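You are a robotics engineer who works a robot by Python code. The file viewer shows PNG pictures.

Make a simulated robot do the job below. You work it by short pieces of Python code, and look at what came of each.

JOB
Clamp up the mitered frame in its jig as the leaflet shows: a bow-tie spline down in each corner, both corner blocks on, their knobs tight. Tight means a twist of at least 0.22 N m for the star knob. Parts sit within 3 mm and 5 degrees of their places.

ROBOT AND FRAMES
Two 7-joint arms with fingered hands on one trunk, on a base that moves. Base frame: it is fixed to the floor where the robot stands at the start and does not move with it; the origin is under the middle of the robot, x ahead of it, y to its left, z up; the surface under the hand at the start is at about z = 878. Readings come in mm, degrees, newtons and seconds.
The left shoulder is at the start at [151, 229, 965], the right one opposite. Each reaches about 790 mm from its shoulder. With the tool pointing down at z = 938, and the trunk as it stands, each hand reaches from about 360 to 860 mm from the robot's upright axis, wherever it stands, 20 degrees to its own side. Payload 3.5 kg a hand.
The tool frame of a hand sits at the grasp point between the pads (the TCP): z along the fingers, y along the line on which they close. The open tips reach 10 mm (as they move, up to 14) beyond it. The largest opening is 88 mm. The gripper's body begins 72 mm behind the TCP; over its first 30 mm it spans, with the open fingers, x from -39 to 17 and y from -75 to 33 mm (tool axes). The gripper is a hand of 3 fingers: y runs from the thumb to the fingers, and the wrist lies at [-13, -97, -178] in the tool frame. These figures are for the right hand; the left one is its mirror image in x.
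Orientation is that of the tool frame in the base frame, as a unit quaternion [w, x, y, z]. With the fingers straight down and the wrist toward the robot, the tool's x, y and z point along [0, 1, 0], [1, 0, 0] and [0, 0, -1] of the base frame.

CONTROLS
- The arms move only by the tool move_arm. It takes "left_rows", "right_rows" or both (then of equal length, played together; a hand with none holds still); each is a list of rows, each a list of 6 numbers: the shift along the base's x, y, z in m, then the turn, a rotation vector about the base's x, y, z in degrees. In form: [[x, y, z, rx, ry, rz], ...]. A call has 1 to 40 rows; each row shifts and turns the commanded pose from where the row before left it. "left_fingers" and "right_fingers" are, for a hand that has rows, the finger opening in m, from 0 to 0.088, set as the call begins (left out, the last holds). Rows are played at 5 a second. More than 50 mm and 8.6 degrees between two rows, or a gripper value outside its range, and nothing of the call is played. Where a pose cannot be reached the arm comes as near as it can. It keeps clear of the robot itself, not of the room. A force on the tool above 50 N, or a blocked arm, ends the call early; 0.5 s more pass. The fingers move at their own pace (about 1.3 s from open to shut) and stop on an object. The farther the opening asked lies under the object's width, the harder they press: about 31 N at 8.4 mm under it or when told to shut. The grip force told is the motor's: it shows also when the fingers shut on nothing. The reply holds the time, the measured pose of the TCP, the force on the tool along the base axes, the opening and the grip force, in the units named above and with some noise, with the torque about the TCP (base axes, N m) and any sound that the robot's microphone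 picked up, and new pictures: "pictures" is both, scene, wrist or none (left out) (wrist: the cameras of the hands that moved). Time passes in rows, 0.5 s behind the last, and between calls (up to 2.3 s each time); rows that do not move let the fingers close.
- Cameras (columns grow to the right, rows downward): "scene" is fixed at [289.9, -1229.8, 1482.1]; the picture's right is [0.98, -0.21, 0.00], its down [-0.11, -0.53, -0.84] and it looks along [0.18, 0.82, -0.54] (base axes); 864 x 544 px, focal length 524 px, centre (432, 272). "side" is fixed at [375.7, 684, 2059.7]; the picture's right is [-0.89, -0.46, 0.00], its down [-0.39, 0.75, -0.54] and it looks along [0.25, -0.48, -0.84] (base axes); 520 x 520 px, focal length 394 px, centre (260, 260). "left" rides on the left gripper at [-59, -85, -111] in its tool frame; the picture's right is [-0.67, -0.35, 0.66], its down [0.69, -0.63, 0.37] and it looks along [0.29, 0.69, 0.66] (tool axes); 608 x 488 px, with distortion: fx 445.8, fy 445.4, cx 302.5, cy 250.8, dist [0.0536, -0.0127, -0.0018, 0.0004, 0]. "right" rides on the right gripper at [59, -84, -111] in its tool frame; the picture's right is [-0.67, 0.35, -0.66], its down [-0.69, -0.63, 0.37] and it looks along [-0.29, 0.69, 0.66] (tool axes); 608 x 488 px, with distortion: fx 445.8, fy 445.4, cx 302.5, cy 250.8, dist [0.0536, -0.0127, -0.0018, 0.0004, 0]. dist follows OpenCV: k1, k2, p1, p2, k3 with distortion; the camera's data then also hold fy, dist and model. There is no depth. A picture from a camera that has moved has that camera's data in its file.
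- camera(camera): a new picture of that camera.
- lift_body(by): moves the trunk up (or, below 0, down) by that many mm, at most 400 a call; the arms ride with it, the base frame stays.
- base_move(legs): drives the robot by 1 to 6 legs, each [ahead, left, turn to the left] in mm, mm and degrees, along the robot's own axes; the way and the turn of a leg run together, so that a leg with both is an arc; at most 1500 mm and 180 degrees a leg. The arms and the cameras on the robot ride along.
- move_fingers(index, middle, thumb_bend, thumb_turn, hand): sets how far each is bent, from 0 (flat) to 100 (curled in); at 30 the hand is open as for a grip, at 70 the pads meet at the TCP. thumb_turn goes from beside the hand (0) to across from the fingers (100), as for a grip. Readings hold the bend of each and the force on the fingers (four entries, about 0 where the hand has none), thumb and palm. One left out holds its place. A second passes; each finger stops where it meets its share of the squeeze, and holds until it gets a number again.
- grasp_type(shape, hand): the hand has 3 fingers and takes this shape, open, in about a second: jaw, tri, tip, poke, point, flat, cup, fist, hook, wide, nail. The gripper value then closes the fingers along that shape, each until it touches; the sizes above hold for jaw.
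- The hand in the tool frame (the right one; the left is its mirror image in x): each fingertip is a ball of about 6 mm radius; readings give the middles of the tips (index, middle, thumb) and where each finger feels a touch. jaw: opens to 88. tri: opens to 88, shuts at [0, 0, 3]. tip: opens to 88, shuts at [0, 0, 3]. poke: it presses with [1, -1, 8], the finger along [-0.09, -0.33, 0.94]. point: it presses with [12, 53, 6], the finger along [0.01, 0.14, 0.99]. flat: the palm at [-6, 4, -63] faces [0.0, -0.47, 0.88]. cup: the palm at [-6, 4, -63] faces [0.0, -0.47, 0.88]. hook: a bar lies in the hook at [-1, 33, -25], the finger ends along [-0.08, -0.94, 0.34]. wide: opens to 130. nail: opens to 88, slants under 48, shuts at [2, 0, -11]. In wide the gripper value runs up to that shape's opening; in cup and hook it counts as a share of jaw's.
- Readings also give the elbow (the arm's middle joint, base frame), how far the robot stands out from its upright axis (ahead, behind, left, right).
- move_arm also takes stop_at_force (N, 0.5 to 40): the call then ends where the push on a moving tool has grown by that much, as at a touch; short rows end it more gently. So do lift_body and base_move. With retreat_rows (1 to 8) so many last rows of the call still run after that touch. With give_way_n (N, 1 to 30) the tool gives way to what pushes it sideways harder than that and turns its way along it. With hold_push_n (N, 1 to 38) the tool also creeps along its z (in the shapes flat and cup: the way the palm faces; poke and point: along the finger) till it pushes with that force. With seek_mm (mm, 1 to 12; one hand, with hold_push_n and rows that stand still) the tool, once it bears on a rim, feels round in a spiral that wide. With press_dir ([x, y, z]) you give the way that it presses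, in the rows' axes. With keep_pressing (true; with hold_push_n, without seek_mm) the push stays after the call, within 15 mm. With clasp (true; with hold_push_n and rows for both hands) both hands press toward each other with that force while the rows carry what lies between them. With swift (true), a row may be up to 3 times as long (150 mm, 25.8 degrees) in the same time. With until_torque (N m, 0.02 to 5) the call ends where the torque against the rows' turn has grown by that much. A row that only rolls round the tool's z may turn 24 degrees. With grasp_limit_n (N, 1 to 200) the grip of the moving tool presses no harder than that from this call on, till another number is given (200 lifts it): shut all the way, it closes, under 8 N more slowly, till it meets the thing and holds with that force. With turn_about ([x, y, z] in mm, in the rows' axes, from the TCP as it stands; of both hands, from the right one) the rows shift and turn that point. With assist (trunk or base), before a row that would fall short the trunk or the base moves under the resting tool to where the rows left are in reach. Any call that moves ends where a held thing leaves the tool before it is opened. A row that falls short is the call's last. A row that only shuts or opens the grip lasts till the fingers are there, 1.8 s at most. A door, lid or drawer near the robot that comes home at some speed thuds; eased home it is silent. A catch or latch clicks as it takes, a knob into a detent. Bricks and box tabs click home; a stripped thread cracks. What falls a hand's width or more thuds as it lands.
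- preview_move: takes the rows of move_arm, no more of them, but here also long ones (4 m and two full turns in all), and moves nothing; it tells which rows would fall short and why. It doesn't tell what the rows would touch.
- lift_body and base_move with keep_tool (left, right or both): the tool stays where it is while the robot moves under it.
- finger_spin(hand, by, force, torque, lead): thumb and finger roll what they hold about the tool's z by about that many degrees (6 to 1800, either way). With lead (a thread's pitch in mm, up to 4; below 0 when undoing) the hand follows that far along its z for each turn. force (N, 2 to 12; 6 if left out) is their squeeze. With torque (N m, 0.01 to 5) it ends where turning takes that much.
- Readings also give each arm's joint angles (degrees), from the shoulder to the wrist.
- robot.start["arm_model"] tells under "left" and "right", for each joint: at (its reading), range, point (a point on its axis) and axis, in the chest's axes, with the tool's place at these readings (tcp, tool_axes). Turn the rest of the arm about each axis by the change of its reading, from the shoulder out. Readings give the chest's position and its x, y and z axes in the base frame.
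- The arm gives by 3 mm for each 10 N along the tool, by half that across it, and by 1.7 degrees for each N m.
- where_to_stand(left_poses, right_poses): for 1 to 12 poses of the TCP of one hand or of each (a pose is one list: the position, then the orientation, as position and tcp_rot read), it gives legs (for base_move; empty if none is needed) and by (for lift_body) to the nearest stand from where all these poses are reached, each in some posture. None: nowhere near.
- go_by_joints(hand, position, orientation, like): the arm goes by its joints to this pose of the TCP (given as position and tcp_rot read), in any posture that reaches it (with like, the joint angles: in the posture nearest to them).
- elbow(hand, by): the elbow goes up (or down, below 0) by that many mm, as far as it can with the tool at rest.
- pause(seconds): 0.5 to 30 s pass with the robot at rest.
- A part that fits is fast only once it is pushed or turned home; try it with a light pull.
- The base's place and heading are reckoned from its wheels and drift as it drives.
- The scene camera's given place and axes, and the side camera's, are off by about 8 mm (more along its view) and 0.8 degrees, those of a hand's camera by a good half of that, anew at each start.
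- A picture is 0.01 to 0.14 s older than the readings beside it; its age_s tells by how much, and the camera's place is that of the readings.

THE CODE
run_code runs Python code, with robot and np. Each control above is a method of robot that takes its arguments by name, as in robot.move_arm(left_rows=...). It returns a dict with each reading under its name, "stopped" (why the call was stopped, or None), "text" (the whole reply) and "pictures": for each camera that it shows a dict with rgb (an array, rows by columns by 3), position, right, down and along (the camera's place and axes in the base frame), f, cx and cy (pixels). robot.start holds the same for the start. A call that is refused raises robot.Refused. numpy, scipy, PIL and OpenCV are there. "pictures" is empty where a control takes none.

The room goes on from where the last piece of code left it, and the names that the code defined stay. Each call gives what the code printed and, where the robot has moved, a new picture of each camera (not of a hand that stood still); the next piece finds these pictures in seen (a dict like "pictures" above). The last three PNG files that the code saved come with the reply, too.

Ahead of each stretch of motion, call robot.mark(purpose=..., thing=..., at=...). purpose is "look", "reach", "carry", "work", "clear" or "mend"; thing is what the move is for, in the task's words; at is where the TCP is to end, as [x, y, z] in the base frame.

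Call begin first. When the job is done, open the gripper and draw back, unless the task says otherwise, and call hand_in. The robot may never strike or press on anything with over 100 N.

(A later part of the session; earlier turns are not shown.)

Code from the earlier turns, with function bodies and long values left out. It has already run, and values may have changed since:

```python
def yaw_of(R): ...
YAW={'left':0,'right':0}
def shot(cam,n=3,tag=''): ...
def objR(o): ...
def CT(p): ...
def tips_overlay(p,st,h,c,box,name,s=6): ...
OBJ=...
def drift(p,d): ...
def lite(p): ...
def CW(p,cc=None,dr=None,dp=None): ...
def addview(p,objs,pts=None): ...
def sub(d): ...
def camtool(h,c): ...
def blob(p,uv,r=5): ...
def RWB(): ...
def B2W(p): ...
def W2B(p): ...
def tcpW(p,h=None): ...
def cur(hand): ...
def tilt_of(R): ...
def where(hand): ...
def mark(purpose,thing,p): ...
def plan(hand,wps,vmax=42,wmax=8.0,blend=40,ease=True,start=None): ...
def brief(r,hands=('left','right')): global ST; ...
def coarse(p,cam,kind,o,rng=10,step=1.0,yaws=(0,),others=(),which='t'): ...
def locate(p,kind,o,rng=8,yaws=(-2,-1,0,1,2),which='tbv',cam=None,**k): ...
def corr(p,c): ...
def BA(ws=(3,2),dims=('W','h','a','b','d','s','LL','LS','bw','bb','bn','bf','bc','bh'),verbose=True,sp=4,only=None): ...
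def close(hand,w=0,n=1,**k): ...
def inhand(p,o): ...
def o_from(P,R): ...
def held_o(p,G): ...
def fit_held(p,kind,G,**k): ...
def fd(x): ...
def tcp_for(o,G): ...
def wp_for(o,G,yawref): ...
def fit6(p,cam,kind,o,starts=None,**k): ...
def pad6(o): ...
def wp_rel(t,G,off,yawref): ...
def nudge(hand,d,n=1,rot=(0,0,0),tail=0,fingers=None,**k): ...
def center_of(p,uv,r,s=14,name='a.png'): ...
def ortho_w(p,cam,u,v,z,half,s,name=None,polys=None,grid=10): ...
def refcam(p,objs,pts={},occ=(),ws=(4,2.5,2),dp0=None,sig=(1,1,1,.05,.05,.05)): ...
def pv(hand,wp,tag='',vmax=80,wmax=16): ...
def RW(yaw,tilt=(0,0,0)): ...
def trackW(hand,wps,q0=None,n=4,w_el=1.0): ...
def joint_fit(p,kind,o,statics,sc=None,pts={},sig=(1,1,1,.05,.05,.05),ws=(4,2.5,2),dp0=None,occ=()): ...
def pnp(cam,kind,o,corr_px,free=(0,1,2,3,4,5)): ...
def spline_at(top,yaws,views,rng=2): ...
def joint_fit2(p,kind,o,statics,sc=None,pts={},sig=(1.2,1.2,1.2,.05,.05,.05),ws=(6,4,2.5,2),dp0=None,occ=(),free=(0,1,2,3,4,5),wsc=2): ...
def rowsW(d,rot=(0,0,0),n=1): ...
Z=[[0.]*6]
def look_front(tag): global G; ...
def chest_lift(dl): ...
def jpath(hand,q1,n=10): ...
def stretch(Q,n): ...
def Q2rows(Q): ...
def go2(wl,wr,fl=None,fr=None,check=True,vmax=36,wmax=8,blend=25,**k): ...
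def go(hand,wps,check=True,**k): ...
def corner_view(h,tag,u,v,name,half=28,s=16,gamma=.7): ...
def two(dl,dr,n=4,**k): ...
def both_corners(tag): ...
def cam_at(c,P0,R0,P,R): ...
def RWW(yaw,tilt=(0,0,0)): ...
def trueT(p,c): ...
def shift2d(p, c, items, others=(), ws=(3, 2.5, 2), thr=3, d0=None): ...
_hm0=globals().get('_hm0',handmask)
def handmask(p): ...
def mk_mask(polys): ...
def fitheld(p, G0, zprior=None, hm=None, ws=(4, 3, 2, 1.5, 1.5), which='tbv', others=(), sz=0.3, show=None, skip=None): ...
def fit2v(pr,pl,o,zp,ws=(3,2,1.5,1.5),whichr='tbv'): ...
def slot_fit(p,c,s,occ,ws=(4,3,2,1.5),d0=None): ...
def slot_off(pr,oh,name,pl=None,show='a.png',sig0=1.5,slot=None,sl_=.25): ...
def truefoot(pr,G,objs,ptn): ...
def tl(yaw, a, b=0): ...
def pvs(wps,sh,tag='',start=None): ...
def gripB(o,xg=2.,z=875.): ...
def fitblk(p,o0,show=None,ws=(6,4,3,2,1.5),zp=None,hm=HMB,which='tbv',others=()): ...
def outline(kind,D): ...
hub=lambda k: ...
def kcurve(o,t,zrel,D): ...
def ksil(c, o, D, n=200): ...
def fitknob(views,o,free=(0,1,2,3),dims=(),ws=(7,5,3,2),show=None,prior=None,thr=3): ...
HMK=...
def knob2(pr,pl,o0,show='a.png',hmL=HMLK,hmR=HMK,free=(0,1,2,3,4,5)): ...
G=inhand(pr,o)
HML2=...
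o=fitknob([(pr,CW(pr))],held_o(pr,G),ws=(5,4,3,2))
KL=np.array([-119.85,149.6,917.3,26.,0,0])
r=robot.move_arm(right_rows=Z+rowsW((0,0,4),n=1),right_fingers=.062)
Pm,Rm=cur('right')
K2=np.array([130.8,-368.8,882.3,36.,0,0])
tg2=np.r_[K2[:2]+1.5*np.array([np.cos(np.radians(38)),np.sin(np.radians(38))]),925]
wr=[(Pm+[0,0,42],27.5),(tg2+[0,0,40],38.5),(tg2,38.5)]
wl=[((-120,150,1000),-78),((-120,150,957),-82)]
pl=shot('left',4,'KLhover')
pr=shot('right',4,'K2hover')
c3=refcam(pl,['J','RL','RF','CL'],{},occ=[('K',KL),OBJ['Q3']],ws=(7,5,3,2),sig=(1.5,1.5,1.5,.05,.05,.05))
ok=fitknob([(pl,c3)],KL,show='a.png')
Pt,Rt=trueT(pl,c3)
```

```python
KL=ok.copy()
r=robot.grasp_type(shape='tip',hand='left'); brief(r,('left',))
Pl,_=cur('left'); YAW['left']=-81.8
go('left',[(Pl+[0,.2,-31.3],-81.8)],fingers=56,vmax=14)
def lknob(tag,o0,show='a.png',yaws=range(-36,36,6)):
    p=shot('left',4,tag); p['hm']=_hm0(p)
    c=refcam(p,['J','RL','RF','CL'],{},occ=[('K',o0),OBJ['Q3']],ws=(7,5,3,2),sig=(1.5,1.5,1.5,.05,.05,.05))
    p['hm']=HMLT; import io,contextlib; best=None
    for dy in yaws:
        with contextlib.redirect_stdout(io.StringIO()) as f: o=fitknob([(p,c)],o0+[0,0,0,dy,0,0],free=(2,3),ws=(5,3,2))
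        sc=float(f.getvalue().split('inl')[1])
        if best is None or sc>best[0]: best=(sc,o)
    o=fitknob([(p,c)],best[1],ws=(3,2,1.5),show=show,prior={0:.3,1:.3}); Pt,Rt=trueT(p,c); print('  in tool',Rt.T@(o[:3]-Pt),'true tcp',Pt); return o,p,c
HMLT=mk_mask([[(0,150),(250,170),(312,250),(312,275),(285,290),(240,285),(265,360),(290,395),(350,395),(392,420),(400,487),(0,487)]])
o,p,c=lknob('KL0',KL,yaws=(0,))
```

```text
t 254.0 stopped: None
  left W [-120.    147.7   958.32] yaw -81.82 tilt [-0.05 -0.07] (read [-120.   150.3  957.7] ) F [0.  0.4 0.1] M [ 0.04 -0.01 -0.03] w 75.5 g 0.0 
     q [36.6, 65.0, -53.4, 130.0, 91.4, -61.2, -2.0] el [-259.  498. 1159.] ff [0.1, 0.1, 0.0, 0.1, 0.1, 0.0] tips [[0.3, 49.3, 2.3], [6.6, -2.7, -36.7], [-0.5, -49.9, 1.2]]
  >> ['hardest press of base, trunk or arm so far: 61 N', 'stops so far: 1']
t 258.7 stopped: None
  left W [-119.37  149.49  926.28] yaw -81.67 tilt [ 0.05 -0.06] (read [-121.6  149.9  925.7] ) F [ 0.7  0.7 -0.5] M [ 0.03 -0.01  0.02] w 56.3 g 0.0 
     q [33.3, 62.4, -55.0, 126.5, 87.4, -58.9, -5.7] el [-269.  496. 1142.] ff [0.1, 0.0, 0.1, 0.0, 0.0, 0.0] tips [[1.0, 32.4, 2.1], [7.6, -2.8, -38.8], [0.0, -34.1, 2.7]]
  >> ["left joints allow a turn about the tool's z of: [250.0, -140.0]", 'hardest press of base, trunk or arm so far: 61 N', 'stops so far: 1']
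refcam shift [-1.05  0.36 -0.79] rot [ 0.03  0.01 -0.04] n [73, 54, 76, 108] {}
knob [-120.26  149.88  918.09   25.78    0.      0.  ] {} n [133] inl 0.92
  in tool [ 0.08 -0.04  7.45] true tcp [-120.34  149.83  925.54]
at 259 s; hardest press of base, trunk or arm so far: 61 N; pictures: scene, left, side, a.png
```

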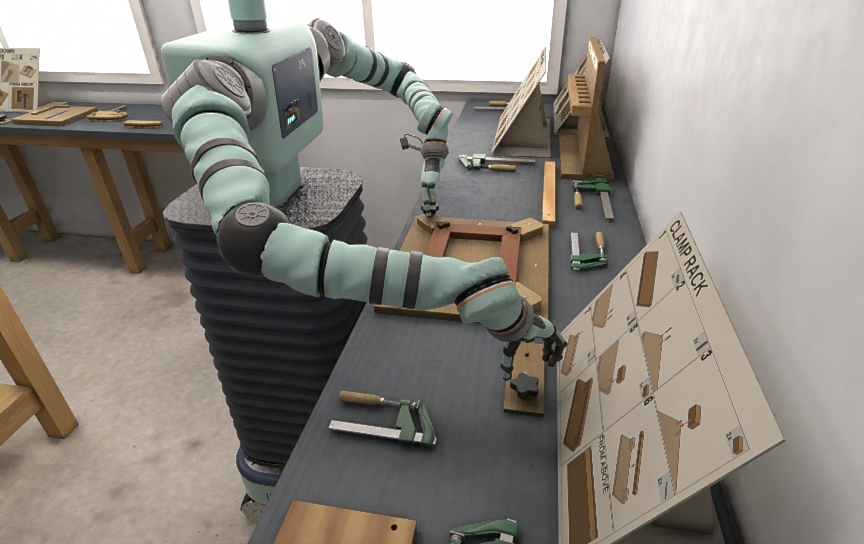

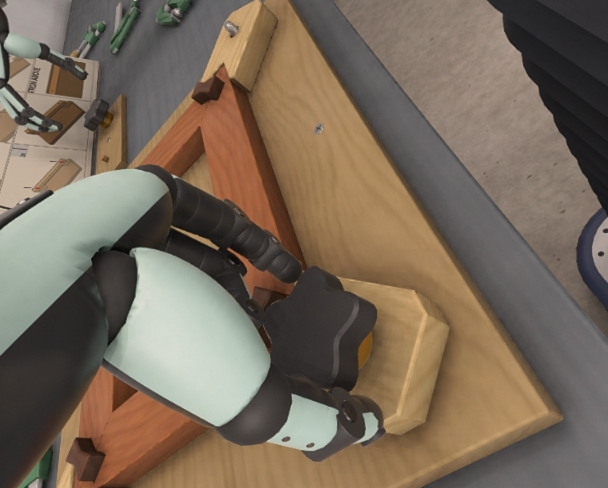

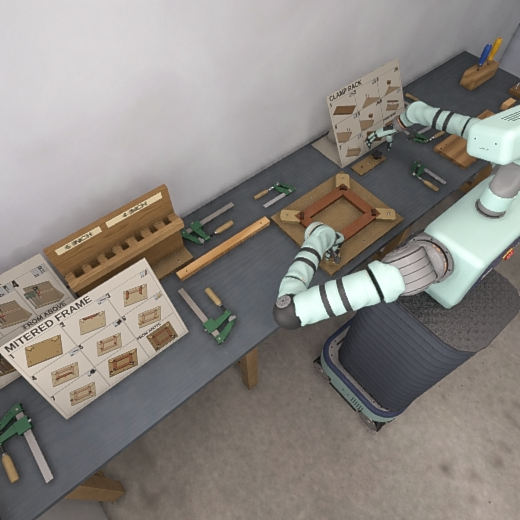

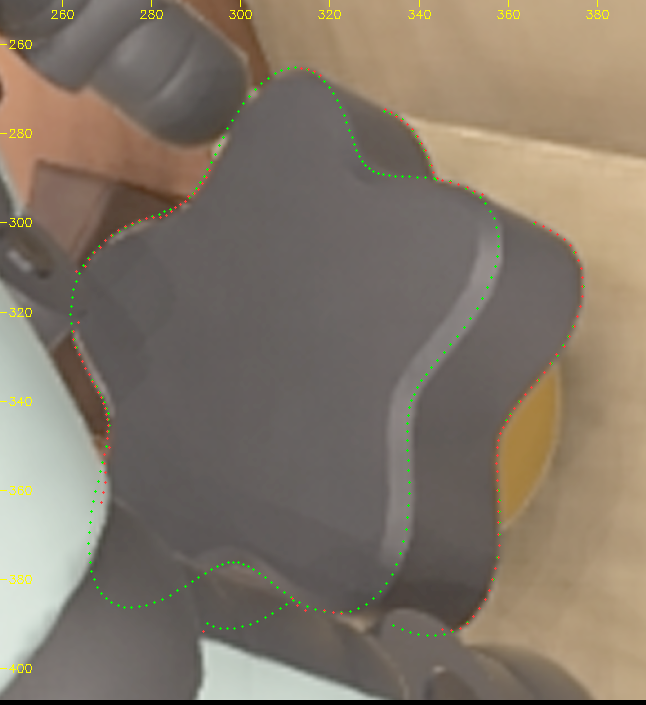

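```python
KL=o.copy()
mark('work','star knob',(-120,149.7,920))
r=robot.finger_spin(hand='left',by=60,lead=1.25,force=6); brief(r,('left',))
o,p,c=lknob('KL1',KL)
```

```text
t 270.2 stopped: None
  left W [-120.23  150.2   926.18] yaw -82.18 tilt [0.13 0.01] (read [-120.6  149.5  924.8] ) F [-0.6 -0.4  0.3] M [0.   0.02 0.01] w 45.5 g 0.1 
     q [33.5, 62.5, -55.1, 126.4, 88.0, -59.0, -6.4] el [-269.  496. 1142.] ff [0.3, 0.1, 0.0, 0.0, 0.1, 0.1] tips [[-0.5, 28.5, 3.4], [6.4, -1.3, -42.6], [-0.2, -30.9, 2.1]]
  >> ['hardest press of base, trunk or arm so far: 61 N', 'stops so far: 1', 'fingers rolled: 57.0', 'strokes: 4']
refcam shift [-0.39  0.39 -0.55] rot [ 0.02 -0.02 -0.08] n [70, 54, 78, 101] {}
knob [-120.11  149.86  917.82   -0.97    0.      0.  ] {} n [141] inl 0.92
  in tool [0.33 0.86 7.81] true tcp [-120.55  150.65  925.63]
at 270 s; hardest press of base, trunk or arm so far: 61 N; pictures: scene, left, side, a.png
```

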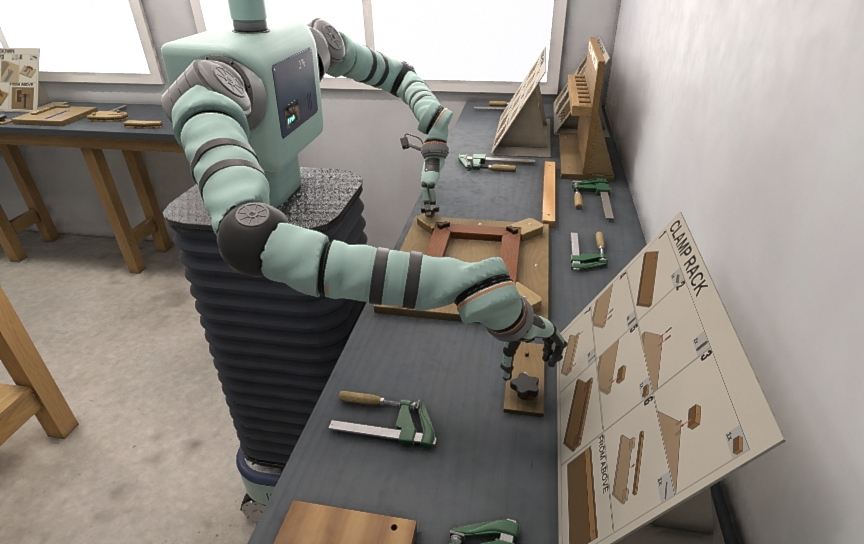

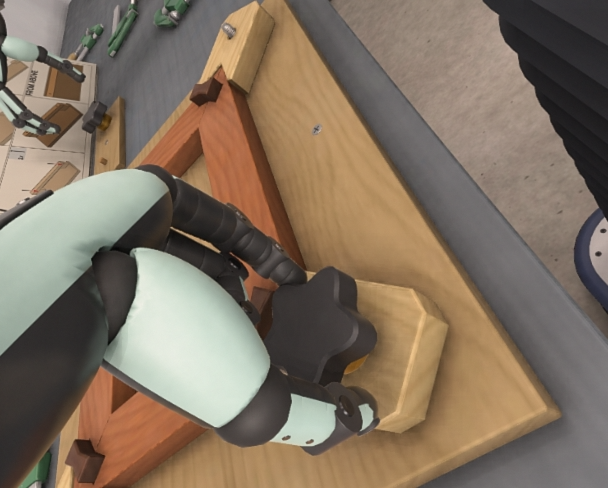

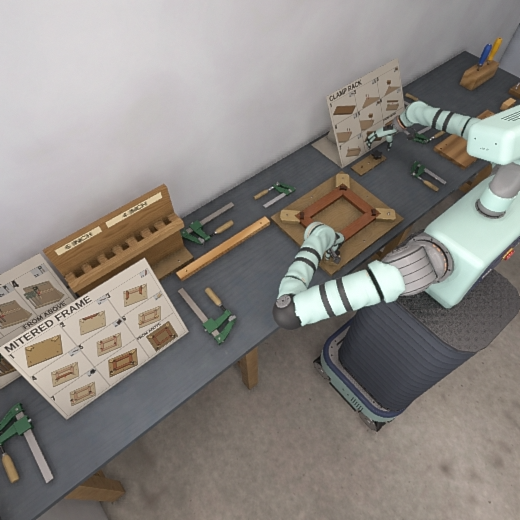

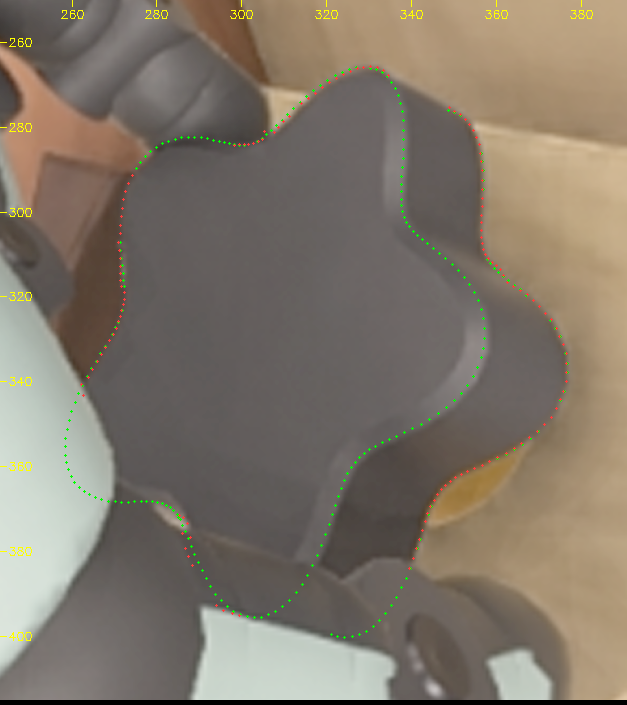

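```python
import inspect
am=robot.start['arm_model']['left']
print([ (j['range']) for j in am['joints']] if 'joints' in am else am)
print(OBJ['Q3'],OBJ['Q2'],OBJ['Q1'],OBJ['Q4'],OBJ['CL'],OBJ['CR'])
P=np.array([-120.1,149.9,926.])
for y in (-3.5,30,68.5):
    pv('left',[(P,y)],'to %s'%y)
for y in (-147.5,-183,-219.5):
    pv('left',[(P,-3.5),(P,y)],'to -3.5 then %s'%y)
trackW('left',[(P,-82),(P,-3.5),(P,-75),(P,-147.5),(P,-180),(P,-220)])
```

```text
{'at': [170.18, 50.52, -77.0, 75.06, 159.9, -140.98, 117.74], 'range': [[-66.0, 170.0], [-23.0, 147.0], [-147.0, 147.0], [2.0, 144.0], [-164.0, 164.0], [-164.0, 164.0], [-172.0, 172.0]], 'point': [[35.8, 174.2, -0.3], [39.0, 229.9, 37.5], [51.6, 255.4, 123.2], [77.0, 287.7, 332.0], [73.5, 225.8, 405.2], [55.6, 62.6, 509.2], [104.1, 62.6, 483.3]], 'axis': [[0.0008, -0.9557, -0.2944], [-0.986, -0.0497, 0.1589], [-0.1387, -0.2827, -0.9491], [0.9815, -0.167, -0.0937], [0.0918, 0.8398, -0.5351], [-0.8022, 0.4022, -0.4413], [-0.8821, 0.0008, 0.471]], 'slides': [False, False, False, False, False, False, False], 'tcp': [218.4, 49.7, 388.7], 'tool_axes': [[-0.0001, 1.0, -0.0019], [0.907, 0.0009, 0.4211], [0.4211, -0.0017, -0.907]]}
('P', array([-78.9, 110.1, 878. , -45. ])) ('P', array([ 80.8, 110.6, 878. ,  45. ])) ('P', array([  80.7, -109.4,  878. ,  -45. ])) ('P', array([ -78.6, -109.8,  878. ,   45. ])) ('C', array([-120.37,  148.94,  879.2 ,  -45.26])) ('C', array([-120.2, -150. ,  879.2,   45.3]))
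to -3.5 5 every row is in reach
to 30 8 every row is in reach
to 68.5 10 left hand would fall short: row 10 (row 10: the arm would meet the robot's body; short by 0.0 mm and 7.0 degrees; the last pose is in reach with the trunk moved by 50.0 mm; with assist the robot looks for a place from which the rows are in reach)
to -3.5 then -147.5 12 every row is in reach
to -3.5 then -183 14 every row is in reach
to -3.5 then -219.5 16 every row is in reach
    [-120.1  149.9  926.    -3.5    0.     0.     0. ] [  16.   40.  -49.  139.   42. -115.   99.] worst 0.0 j5max 70 el [-314.  426. 1027.]
    [-120.1  149.9  926.   -75.     0.     0.     0. ] [ 24.  57. -45. 127.  83. -67.   2.] worst 0.0 j5max 83 el [-285.  487. 1104.]
    [-120.1  149.9  926.  -147.5    0.     0.     0. ] [  48.   48.  -60.  105.  132. -103.  -57.] worst 0.0 j5max 132 el [-186.  428. 1131.]
    [-120.1  149.9  926.  -180.     0.     0.     0. ] [  65.   44.  -80.  101.  141. -109.  -79.] worst 0.0 j5max 141 el [-133.  386. 1183.]
    [-120.1  149.9  926.  -220.     0.     0.     0. ] [  81.   36.  -98.  102.  140. -112. -103.] worst 0.0 j5max 142 el [ -98.  327. 1233.]
at 270 s; hardest press of base, trunk or arm so far: 61 N; pictures: scene, side
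```

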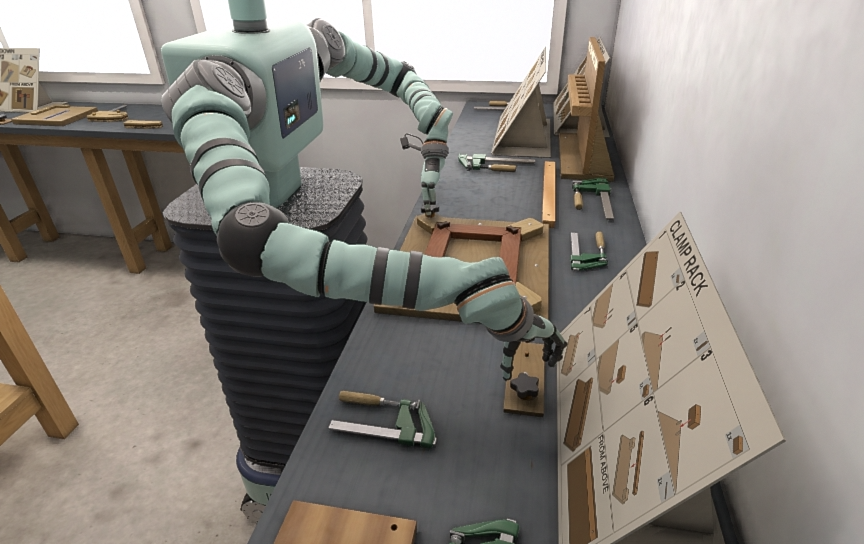

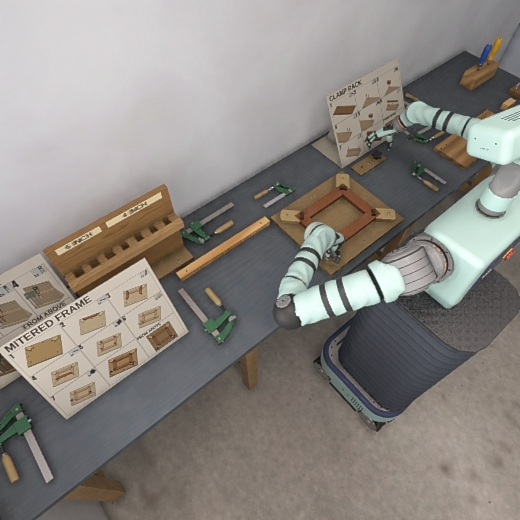

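```python
YAW['left']=-82
mark('reach','left star knob',[-120.1,149.9,927.5])
r=brief(robot.grasp_type(shape='jaw',hand='left'),('left',))
r=go('left',[(np.array([-120.1,149.9,927.5]),-3.5)],fingers=62,wmax=8.5)
o,p,c=lknob('L1',o,yaws=(-6,0,6))
```

```text
t 271.1 stopped: None
  left W [-120.19  152.87  927.63] yaw -82.09 tilt [-0.32 -0.26] (read [-122.6  152.7  932.7] ) F [-1.8  8.2 18.7] M [-0.28 -0.16  0.04] w 70.1 g 0.0 
     q [33.7, 63.3, -54.5, 127.0, 88.6, -58.8, -6.3] el [-265.  498. 1147.] ff [0.0, 19.5, 0.0, 0.1, 0.0, 0.1] tips [[-4.7, 47.9, 2.0], [8.7, 18.6, -2.1], [0.1, -47.9, 1.6]]
  >> ['hardest press of base, trunk or arm so far: 61 N', 'stops so far: 1']
t 274.3 stopped: None
  left W [-120.    147.84  927.35] yaw -3.27 tilt [-0.16  0.46] (read [-120.2  146.8  926. ] ) F [-0.2  0.2 -0.2] M [-0.01 -0.04  0.01] w 61.3 g 0.1 
     q [11.7, 35.6, -45.2, 139.4, 41.3, -116.8, 94.3] el [-337.  411. 1011.] ff [0.1, 0.0, 0.0, 0.0, 0.1, 0.1] tips [[-5.6, 37.5, 2.2], [9.5, 37.5, 2.9], [0.2, -37.9, 2.5]]
  >> ["left joints allow a turn about the tool's z of: [320.0, -60.0]", 'hardest press of base, trunk or arm so far: 61 N', 'stops so far: 1']
refcam shift [-0.26 -0.32 -1.86] rot [-0.03 -0.09 -0.13] n [35, 138, 80, 132] {}
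knob [-119.83  149.43  916.51  -12.4     0.      0.  ] {} n [137] inl 0.92
  in tool [1.71 0.73 8.85] true tcp [-120.57  147.78  925.37]
at 274 s; hardest press of base, trunk or arm so far: 61 N; pictures: scene, left, side, a.png
```

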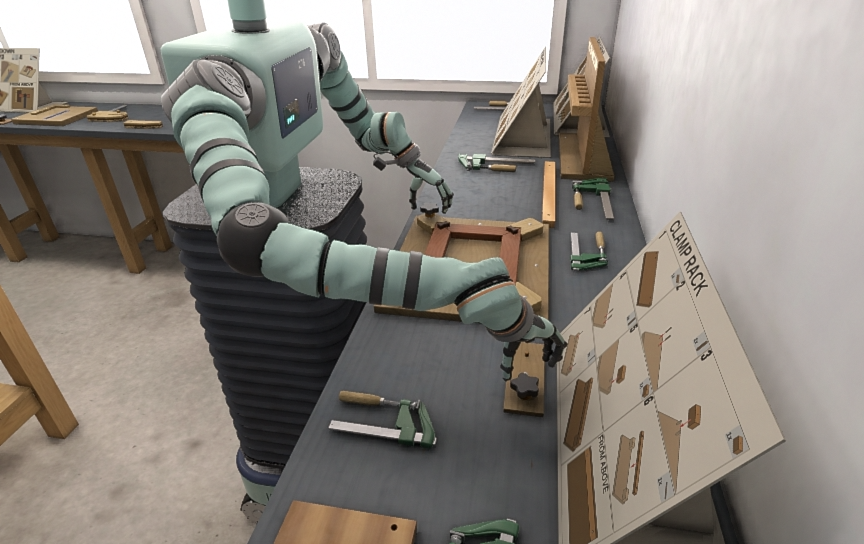

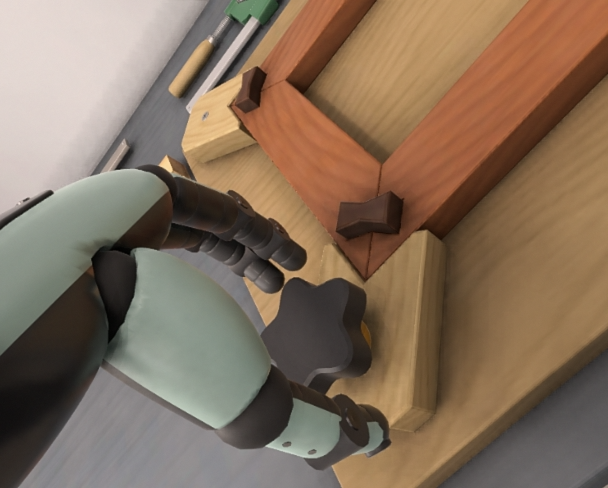

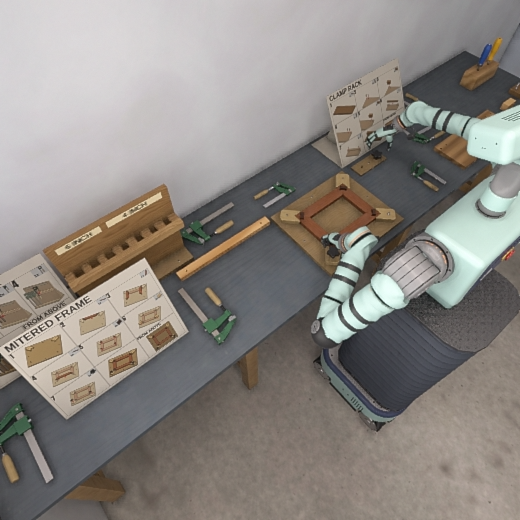

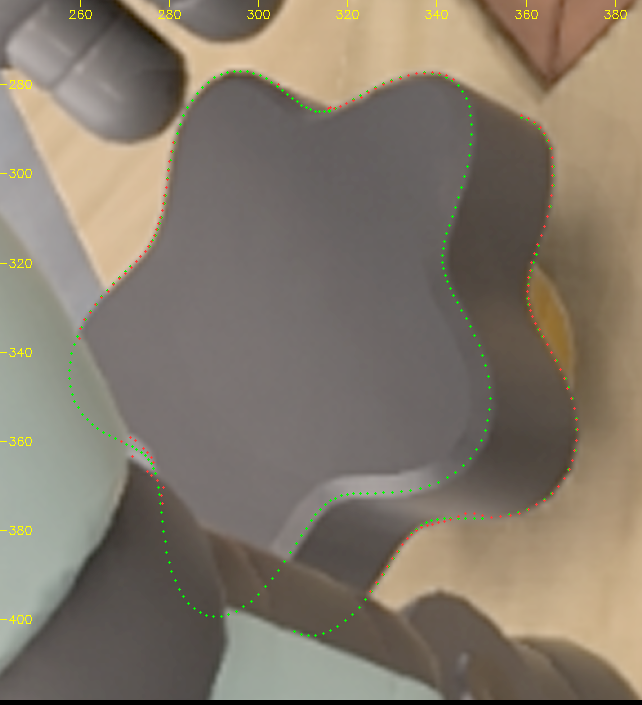

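```python
def roll_rows(deg,dz=0,step=14,d=(0,0)):
    s=np.sign(deg); a=abs(deg); e=[4.5,8.4]
    if a<=2*sum(e)+1:
        n=int(np.ceil(a/7)); ang=[a/n]*n
    else:
        n=int(np.ceil((a-2*sum(e))/step)); ang=e+[(a-2*sum(e))/n]*n+e[::-1]
    k=sum(x<=8.5 for x in ang); rows=[]
    for x in ang: rows+=rowsW(np.r_[d,dz]/k if x<=8.5 else (0,0,0),(0,0,s*x))
    return rows
def okrows(hand,rows):
    t=robot.preview_move(**{hand+'_rows':rows})['text']; assert 'every row' in t,t
mark('work','left star knob: screw it down',[-120,150,926])
r=nudge('left',(0.5,1.9,0),n=2,rot=(0,0,-11.6),tail=2,fingers=0,grasp_limit_n=14)
YAW['left']=-15
```

```text
t 275.5 stopped: None
  left W [-118.35  149.07  926.89] yaw -14.83 tilt [0.27 0.54] (read [-120.3  148.4  926. ] ) F [ 1.1 -0.7 -0.1] M [ 0.01 -0.01  0.02] w 35.5 g 0.1 
     q [14.8, 43.1, -46.4, 139.8, 43.8, -104.4, 83.9] el [-325.  439. 1036.] ff [1.1, 0.9, 0.0, 0.0, 0.3, 0.2] tips [[-5.0, 23.8, 3.0], [9.3, 23.6, 4.6], [-0.8, -24.0, 1.3]]
  >> ["left joints allow a turn about the tool's z of: [310.0, -70.0]", 'hardest press of base, trunk or arm so far: 61 N', 'stops so far: 1']
at 275 s; hardest press of base, trunk or arm so far: 61 N; pictures: scene, left, side
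```

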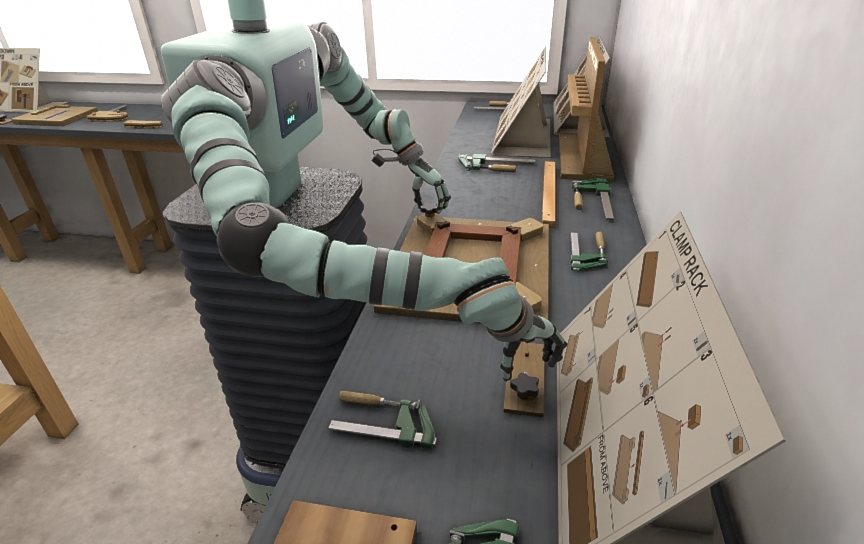

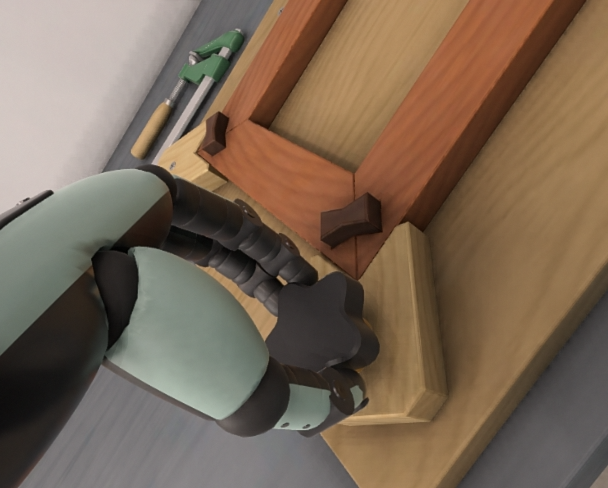

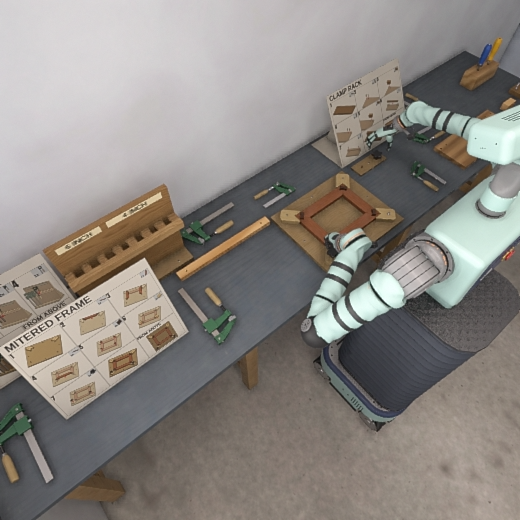

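```python
rows=roll_rows(-216,-0.8,step=13)
okrows('left',rows); print(len(rows))
r=brief(robot.move_arm(left_rows=rows,until_torque=0.25),('left',))
YAW['left']=-231
```

```text
19
t 279.8 stopped: None
  left W [-118.28  149.71  925.39] yaw 129.17 tilt [-0.32 -0.42] (read [-118.7  149.3  925.9] ) F [2.9 2.3 1.2] M [0.05 0.01 0.02] w 30.0 g 13.7 
     q [68.6, 34.6, -84.0, 105.4, 141.8, -137.1, -91.9] el [-120.  344. 1178.] ff [9.5, 7.4, 0.0, 0.0, 15.6, 0.1] tips [[-6.5, 21.0, 3.2], [9.2, 20.7, 2.9], [-0.2, -21.2, 1.9]]
  >> ["left joints allow a turn about the tool's z of: [100.0, -290.0]", 'hardest press of base, trunk or arm so far: 61 N', 'stops so far: 1']
at 280 s; hardest press of base, trunk or arm so far: 61 N; pictures: scene, left, side
```

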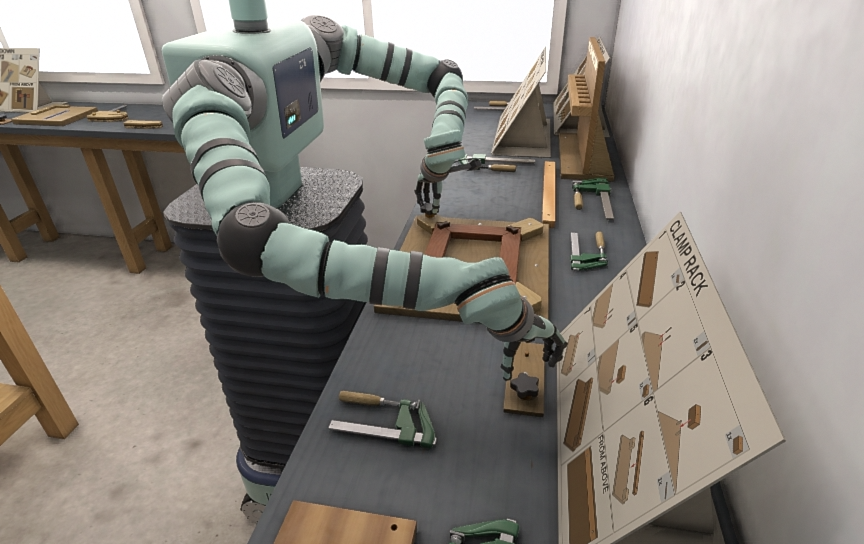

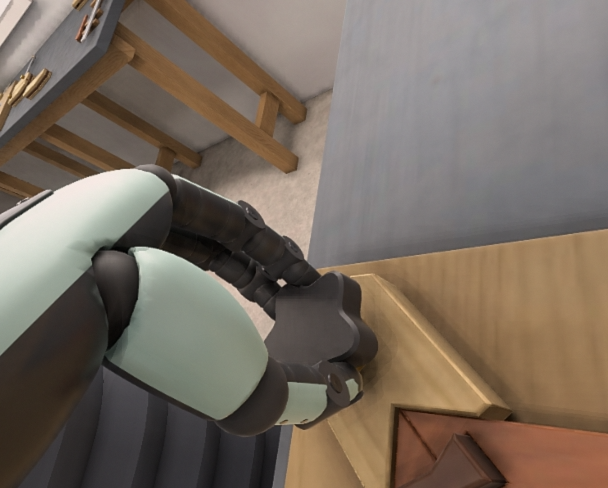

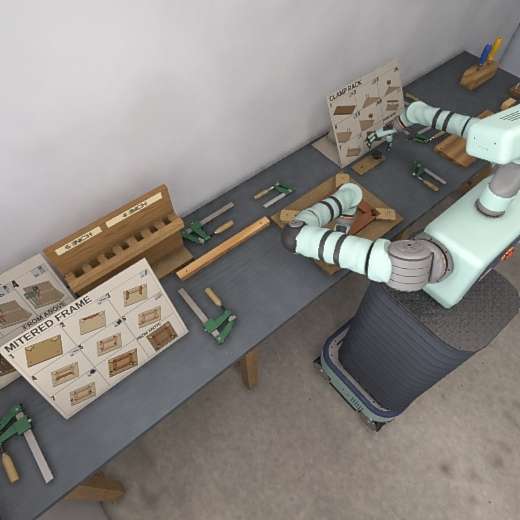

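```python
rows=[[0.]*6]+roll_rows(216,0,step=19)
okrows('left',rows)
r=brief(robot.move_arm(left_rows=rows,left_fingers=0.060),('left',))
YAW['left']=-15
o,p,c=lknob('L2',o,yaws=(-8,0,8))
```

```text
t 284.4 stopped: None
  left W [-120.03  148.56  926.23] yaw -14.92 tilt [-0.21  0.57] (read [-119.9  149.5  926.1] ) F [-1.2  0.2 -0.6] M [ 0.02 -0.01 -0.02] w 58.7 g 0.0 
     q [18.7, 47.2, -50.9, 139.9, 43.5, -101.3, 88.1] el [-309.  453. 1057.] ff [0.1, 0.1, 0.0, 0.1, 0.1, 0.1] tips [[-5.1, 35.7, 3.0], [9.2, 36.6, 3.3], [0.1, -37.2, 2.3]]
  >> ["left joints allow a turn about the tool's z of: [310.0, -70.0]", 'hardest press of base, trunk or arm so far: 61 N', 'stops so far: 1']
refcam shift [ 0.49  0.9  -1.27] rot [-0.02 -0.14 -0.22] n [28, 139, 77, 131] {}
knob [-119.59  149.38  915.51  -10.83    0.      0.  ] {} n [159] inl 0.97
  in tool [-0.34  0.6   9.21] true tcp [-119.97  149.89  924.72]
at 284 s; hardest press of base, trunk or arm so far: 61 N; pictures: scene, left, side, a.png
```

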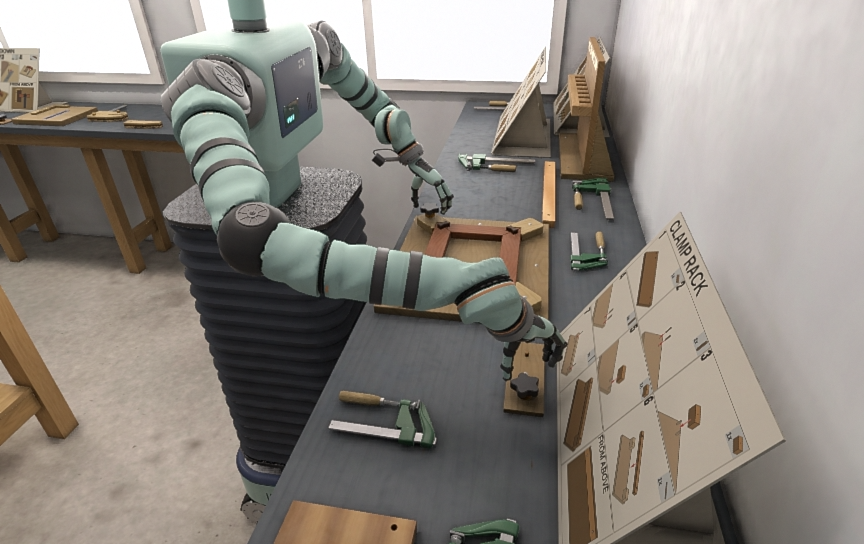

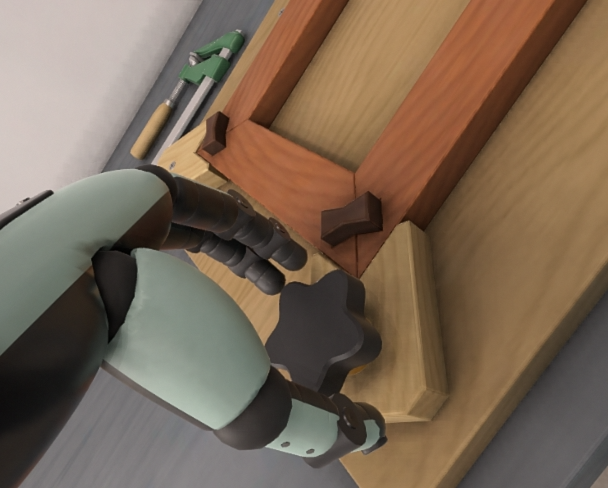

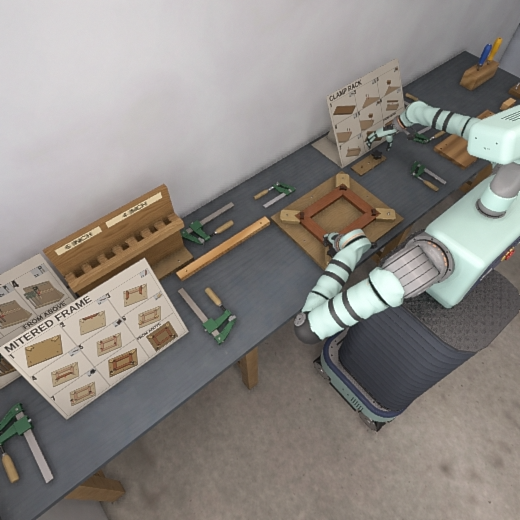

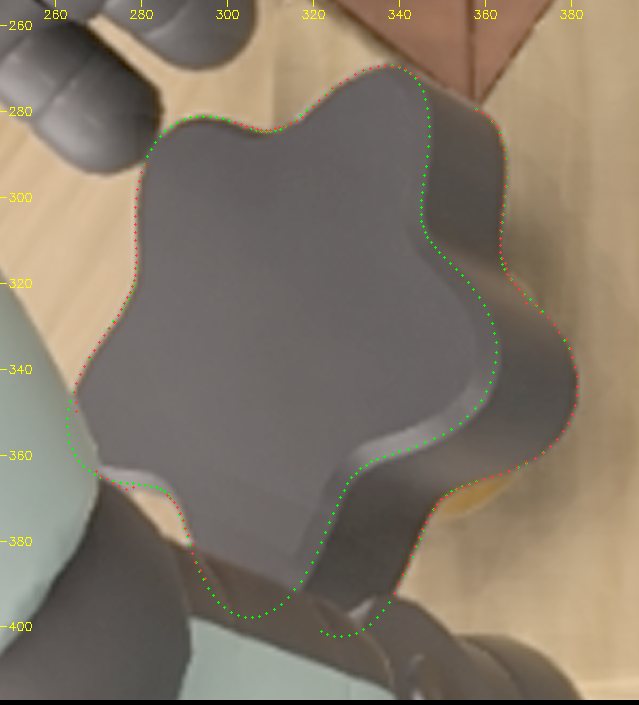

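```python
import io,contextlib
def stroke(hand,deg=216,dz=-0.85,step=13,tq=0.12,grip=9,d=(0,0)):
    rows=[[0.]*6]+roll_rows(-deg,dz,step=step,d=d); okrows(hand,rows)
    r=brief(robot.move_arm(**{hand+'_rows':rows,hand+'_fingers':0.},grasp_limit_n=grip,until_torque=tq),(hand,))
    y=yaw_of(cur(hand)[1]); ye=YAW[hand]-deg
    if r['stopped']: y=YAW[hand]-((YAW[hand]+10-y)%360-10); YAW[hand]=y
    else: YAW[hand]=ye
    return r
def back(hand,deg=216,d=(0,0),dz=0,w=60):
    rows=[[0.]*6]+roll_rows(deg,dz,step=19,d=d); okrows(hand,rows)
    r=brief(robot.move_arm(**{hand+'_rows':rows,hand+'_fingers':w/1000}),(hand,)); YAW[hand]+=deg; return r
HL=[(0,916.51),(216,915.51)]; tot=216
for i in range(3):
    r=stroke('left')
    if r['stopped']: break
    tot+=216
    r=back('left')
    if r['stopped']: break
    o,p,c=lknob('L%d'%(3+i),o+[0,0,-.85,0,0,0],yaws=(-8,0,8)); HL.append((tot,round(o[2],2)))
    Pt,Rt=trueT(p,c); dy=(o[3]-2.5-yaw_of(Rt)+36)%72-36
    if abs(dy)>8 or np.linalg.norm((o[:3]-Pt)[:2])>2.8: print('check',dy); break
print(HL)
```

```text
t 290.1 stopped: None
  left W [-119.95  149.09  925.42] yaw 129.20 tilt [-0.49 -0.35] (read [-119.5  148.6  924.5] ) F [2.3 3.4 1.3] M [0.01 0.   0.01] w 31.5 g 9.1 
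     q [70.1, 34.8, -85.9, 105.5, 140.1, -133.4, -94.6] el [-116.  341. 1187.] ff [6.3, 4.8, 0.0, 0.0, 10.0, 0.1] tips [[-6.0, 21.9, 3.6], [9.0, 21.6, 2.3], [-0.6, -22.2, 2.5]]
  >> ["left joints allow a turn about the tool's z of: [100.0, -290.0]", 'hardest press of base, trunk or arm so far: 61 N', 'stops so far: 1']
t 295.1 stopped: None
  left W [-120.17  148.71  925.5 ] yaw -15.08 tilt [-0.18  0.72] (read [-119.6  148.3  924.3] ) F [ 0.8 -0.9 -0.6] M [ 0.02  0.03 -0.04] w 61.0 g 0.0 
     q [20.4, 48.2, -52.8, 139.6, 43.5, -100.4, 89.4] el [-303.  456. 1066.] ff [0.0, 0.1, 0.0, 0.1, 0.0, 0.0] tips [[-5.1, 35.9, 3.4], [10.5, 35.1, 3.1], [-0.4, -37.9, 3.2]]
  >> ["left joints allow a turn about the tool's z of: [310.0, -70.0]", 'hardest press of base, trunk or arm so far: 61 N', 'stops so far: 1']
refcam shift [ 0.74 -0.1  -2.07] rot [ 0.   -0.06 -0.12] n [27, 139, 78, 129] {}
knob [-119.64  149.3   914.77  -10.45    0.      0.  ] {} n [154] inl 0.91
  in tool [ 0.51 -0.03  8.56] true tcp [-119.62  148.83  923.33]
t 300.8 stopped: None
  left W [-120.08  148.62  924.29] yaw 129.15 tilt [-0.49 -0.55] (read [-119.7  148.4  923.5] ) F [2.4 3.2 0.2] M [0.03 0.03 0.02] w 29.5 g 8.9 
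     q [71.8, 34.8, -88.1, 105.5, 138.9, -130.0, -96.9] el [-111.  338. 1196.] ff [7.1, 4.5, 0.1, 0.0, 10.7, 0.0] tips [[-5.5, 20.8, 3.8], [9.1, 22.2, 3.2], [-0.3, -22.2, 3.0]]
  >> ["left joints allow a turn about the tool's z of: [100.0, -290.0]", 'hardest press of base, trunk or arm so far: 61 N', 'stops so far: 1']
t 306.4 stopped: None
  left W [-119.83  148.36  924.81] yaw -14.93 tilt [-0.14  0.49] (read [-121.5  148.4  924.9] ) F [0.1 1.  0.7] M [ 0.03 -0.03  0.03] w 63.4 g 0.0 
     q [23.2, 50.2, -56.1, 139.8, 43.0, -99.3, 92.6] el [-288.  461. 1074.] ff [0.1, 0.1, 0.1, 0.0, 0.0, 0.0] tips [[-5.0, 36.2, 4.1], [9.8, 36.6, 4.4], [0.0, -36.8, 3.1]]
  >> ["left joints allow a turn about the tool's z of: [310.0, -70.0]", 'hardest press of base, trunk or arm so far: 61 N', 'stops so far: 1']
refcam shift [ 0.04  0.94 -2.38] rot [-0.04 -0.03 -0.15] n [27, 137, 78, 126] {}
knob [-119.53  149.4   913.78  -10.06    0.      0.  ] {} n [151] inl 0.87
  in tool [-0.11  0.55  8.62] true tcp [-119.95  149.66  922.41]
t 312.2 stopped: None
  left W [-119.14  148.57  925.18] yaw 129.08 tilt [-0.51 -0.25] (read [-119.2  149.   922.7] ) F [ 1.8  2.9 -0.2] M [0.   0.04 0.03] w 30.9 g 9.1 
     q [73.4, 34.7, -90.0, 105.2, 138.1, -126.9, -99.2] el [-111.  337. 1201.] ff [5.8, 3.8, 0.0, 0.0, 7.3, 0.0] tips [[-5.1, 22.0, 3.3], [10.1, 20.3, 4.3], [-0.9, -21.9, 1.9]]
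  >> ["left joints allow a turn about the tool's z of: [90.0, -290.0]", 'hardest press of base, trunk or arm so far: 61 N', 'stops so far: 1']
t 316.8 stopped: None
  left W [-119.58  148.38  923.7 ] yaw -15.14 tilt [-0.06  0.82] (read [-120.6  148.6  924.6] ) F [0.6 0.1 0.5] M [-0.03 -0.01  0.02] w 60.8 g 0.0 
     q [26.2, 51.9, -58.9, 140.0, 43.5, -98.6, 95.0] el [-280.  466. 1084.] ff [0.0, 0.0, 0.0, 0.1, 0.0, 0.0] tips [[-4.7, 36.2, 3.8], [9.3, 36.0, 4.6], [0.3, -36.8, 3.2]]
  >> ["left joints allow a turn about the tool's z of: [310.0, -70.0]", 'hardest press of base, trunk or arm so far: 61 N', 'stops so far: 1']
refcam shift [-0.53  0.81 -0.78] rot [ 0.02 -0.1  -0.23] n [27, 138, 77, 127] {}
knob [-119.6   149.34  913.3    -6.71    0.      0.  ] {} n [154] inl 0.94
  in tool [0.08 1.02 9.42] true tcp [-120.46  149.55  922.74]
[(0, 916.51), (216, 915.51), (432, np.float64(914.77)), (648, np.float64(913.78)), (864, np.float64(913.3))]
at 317 s; hardest press of base, trunk or arm so far: 61 N; pictures: scene, side, a.png
```

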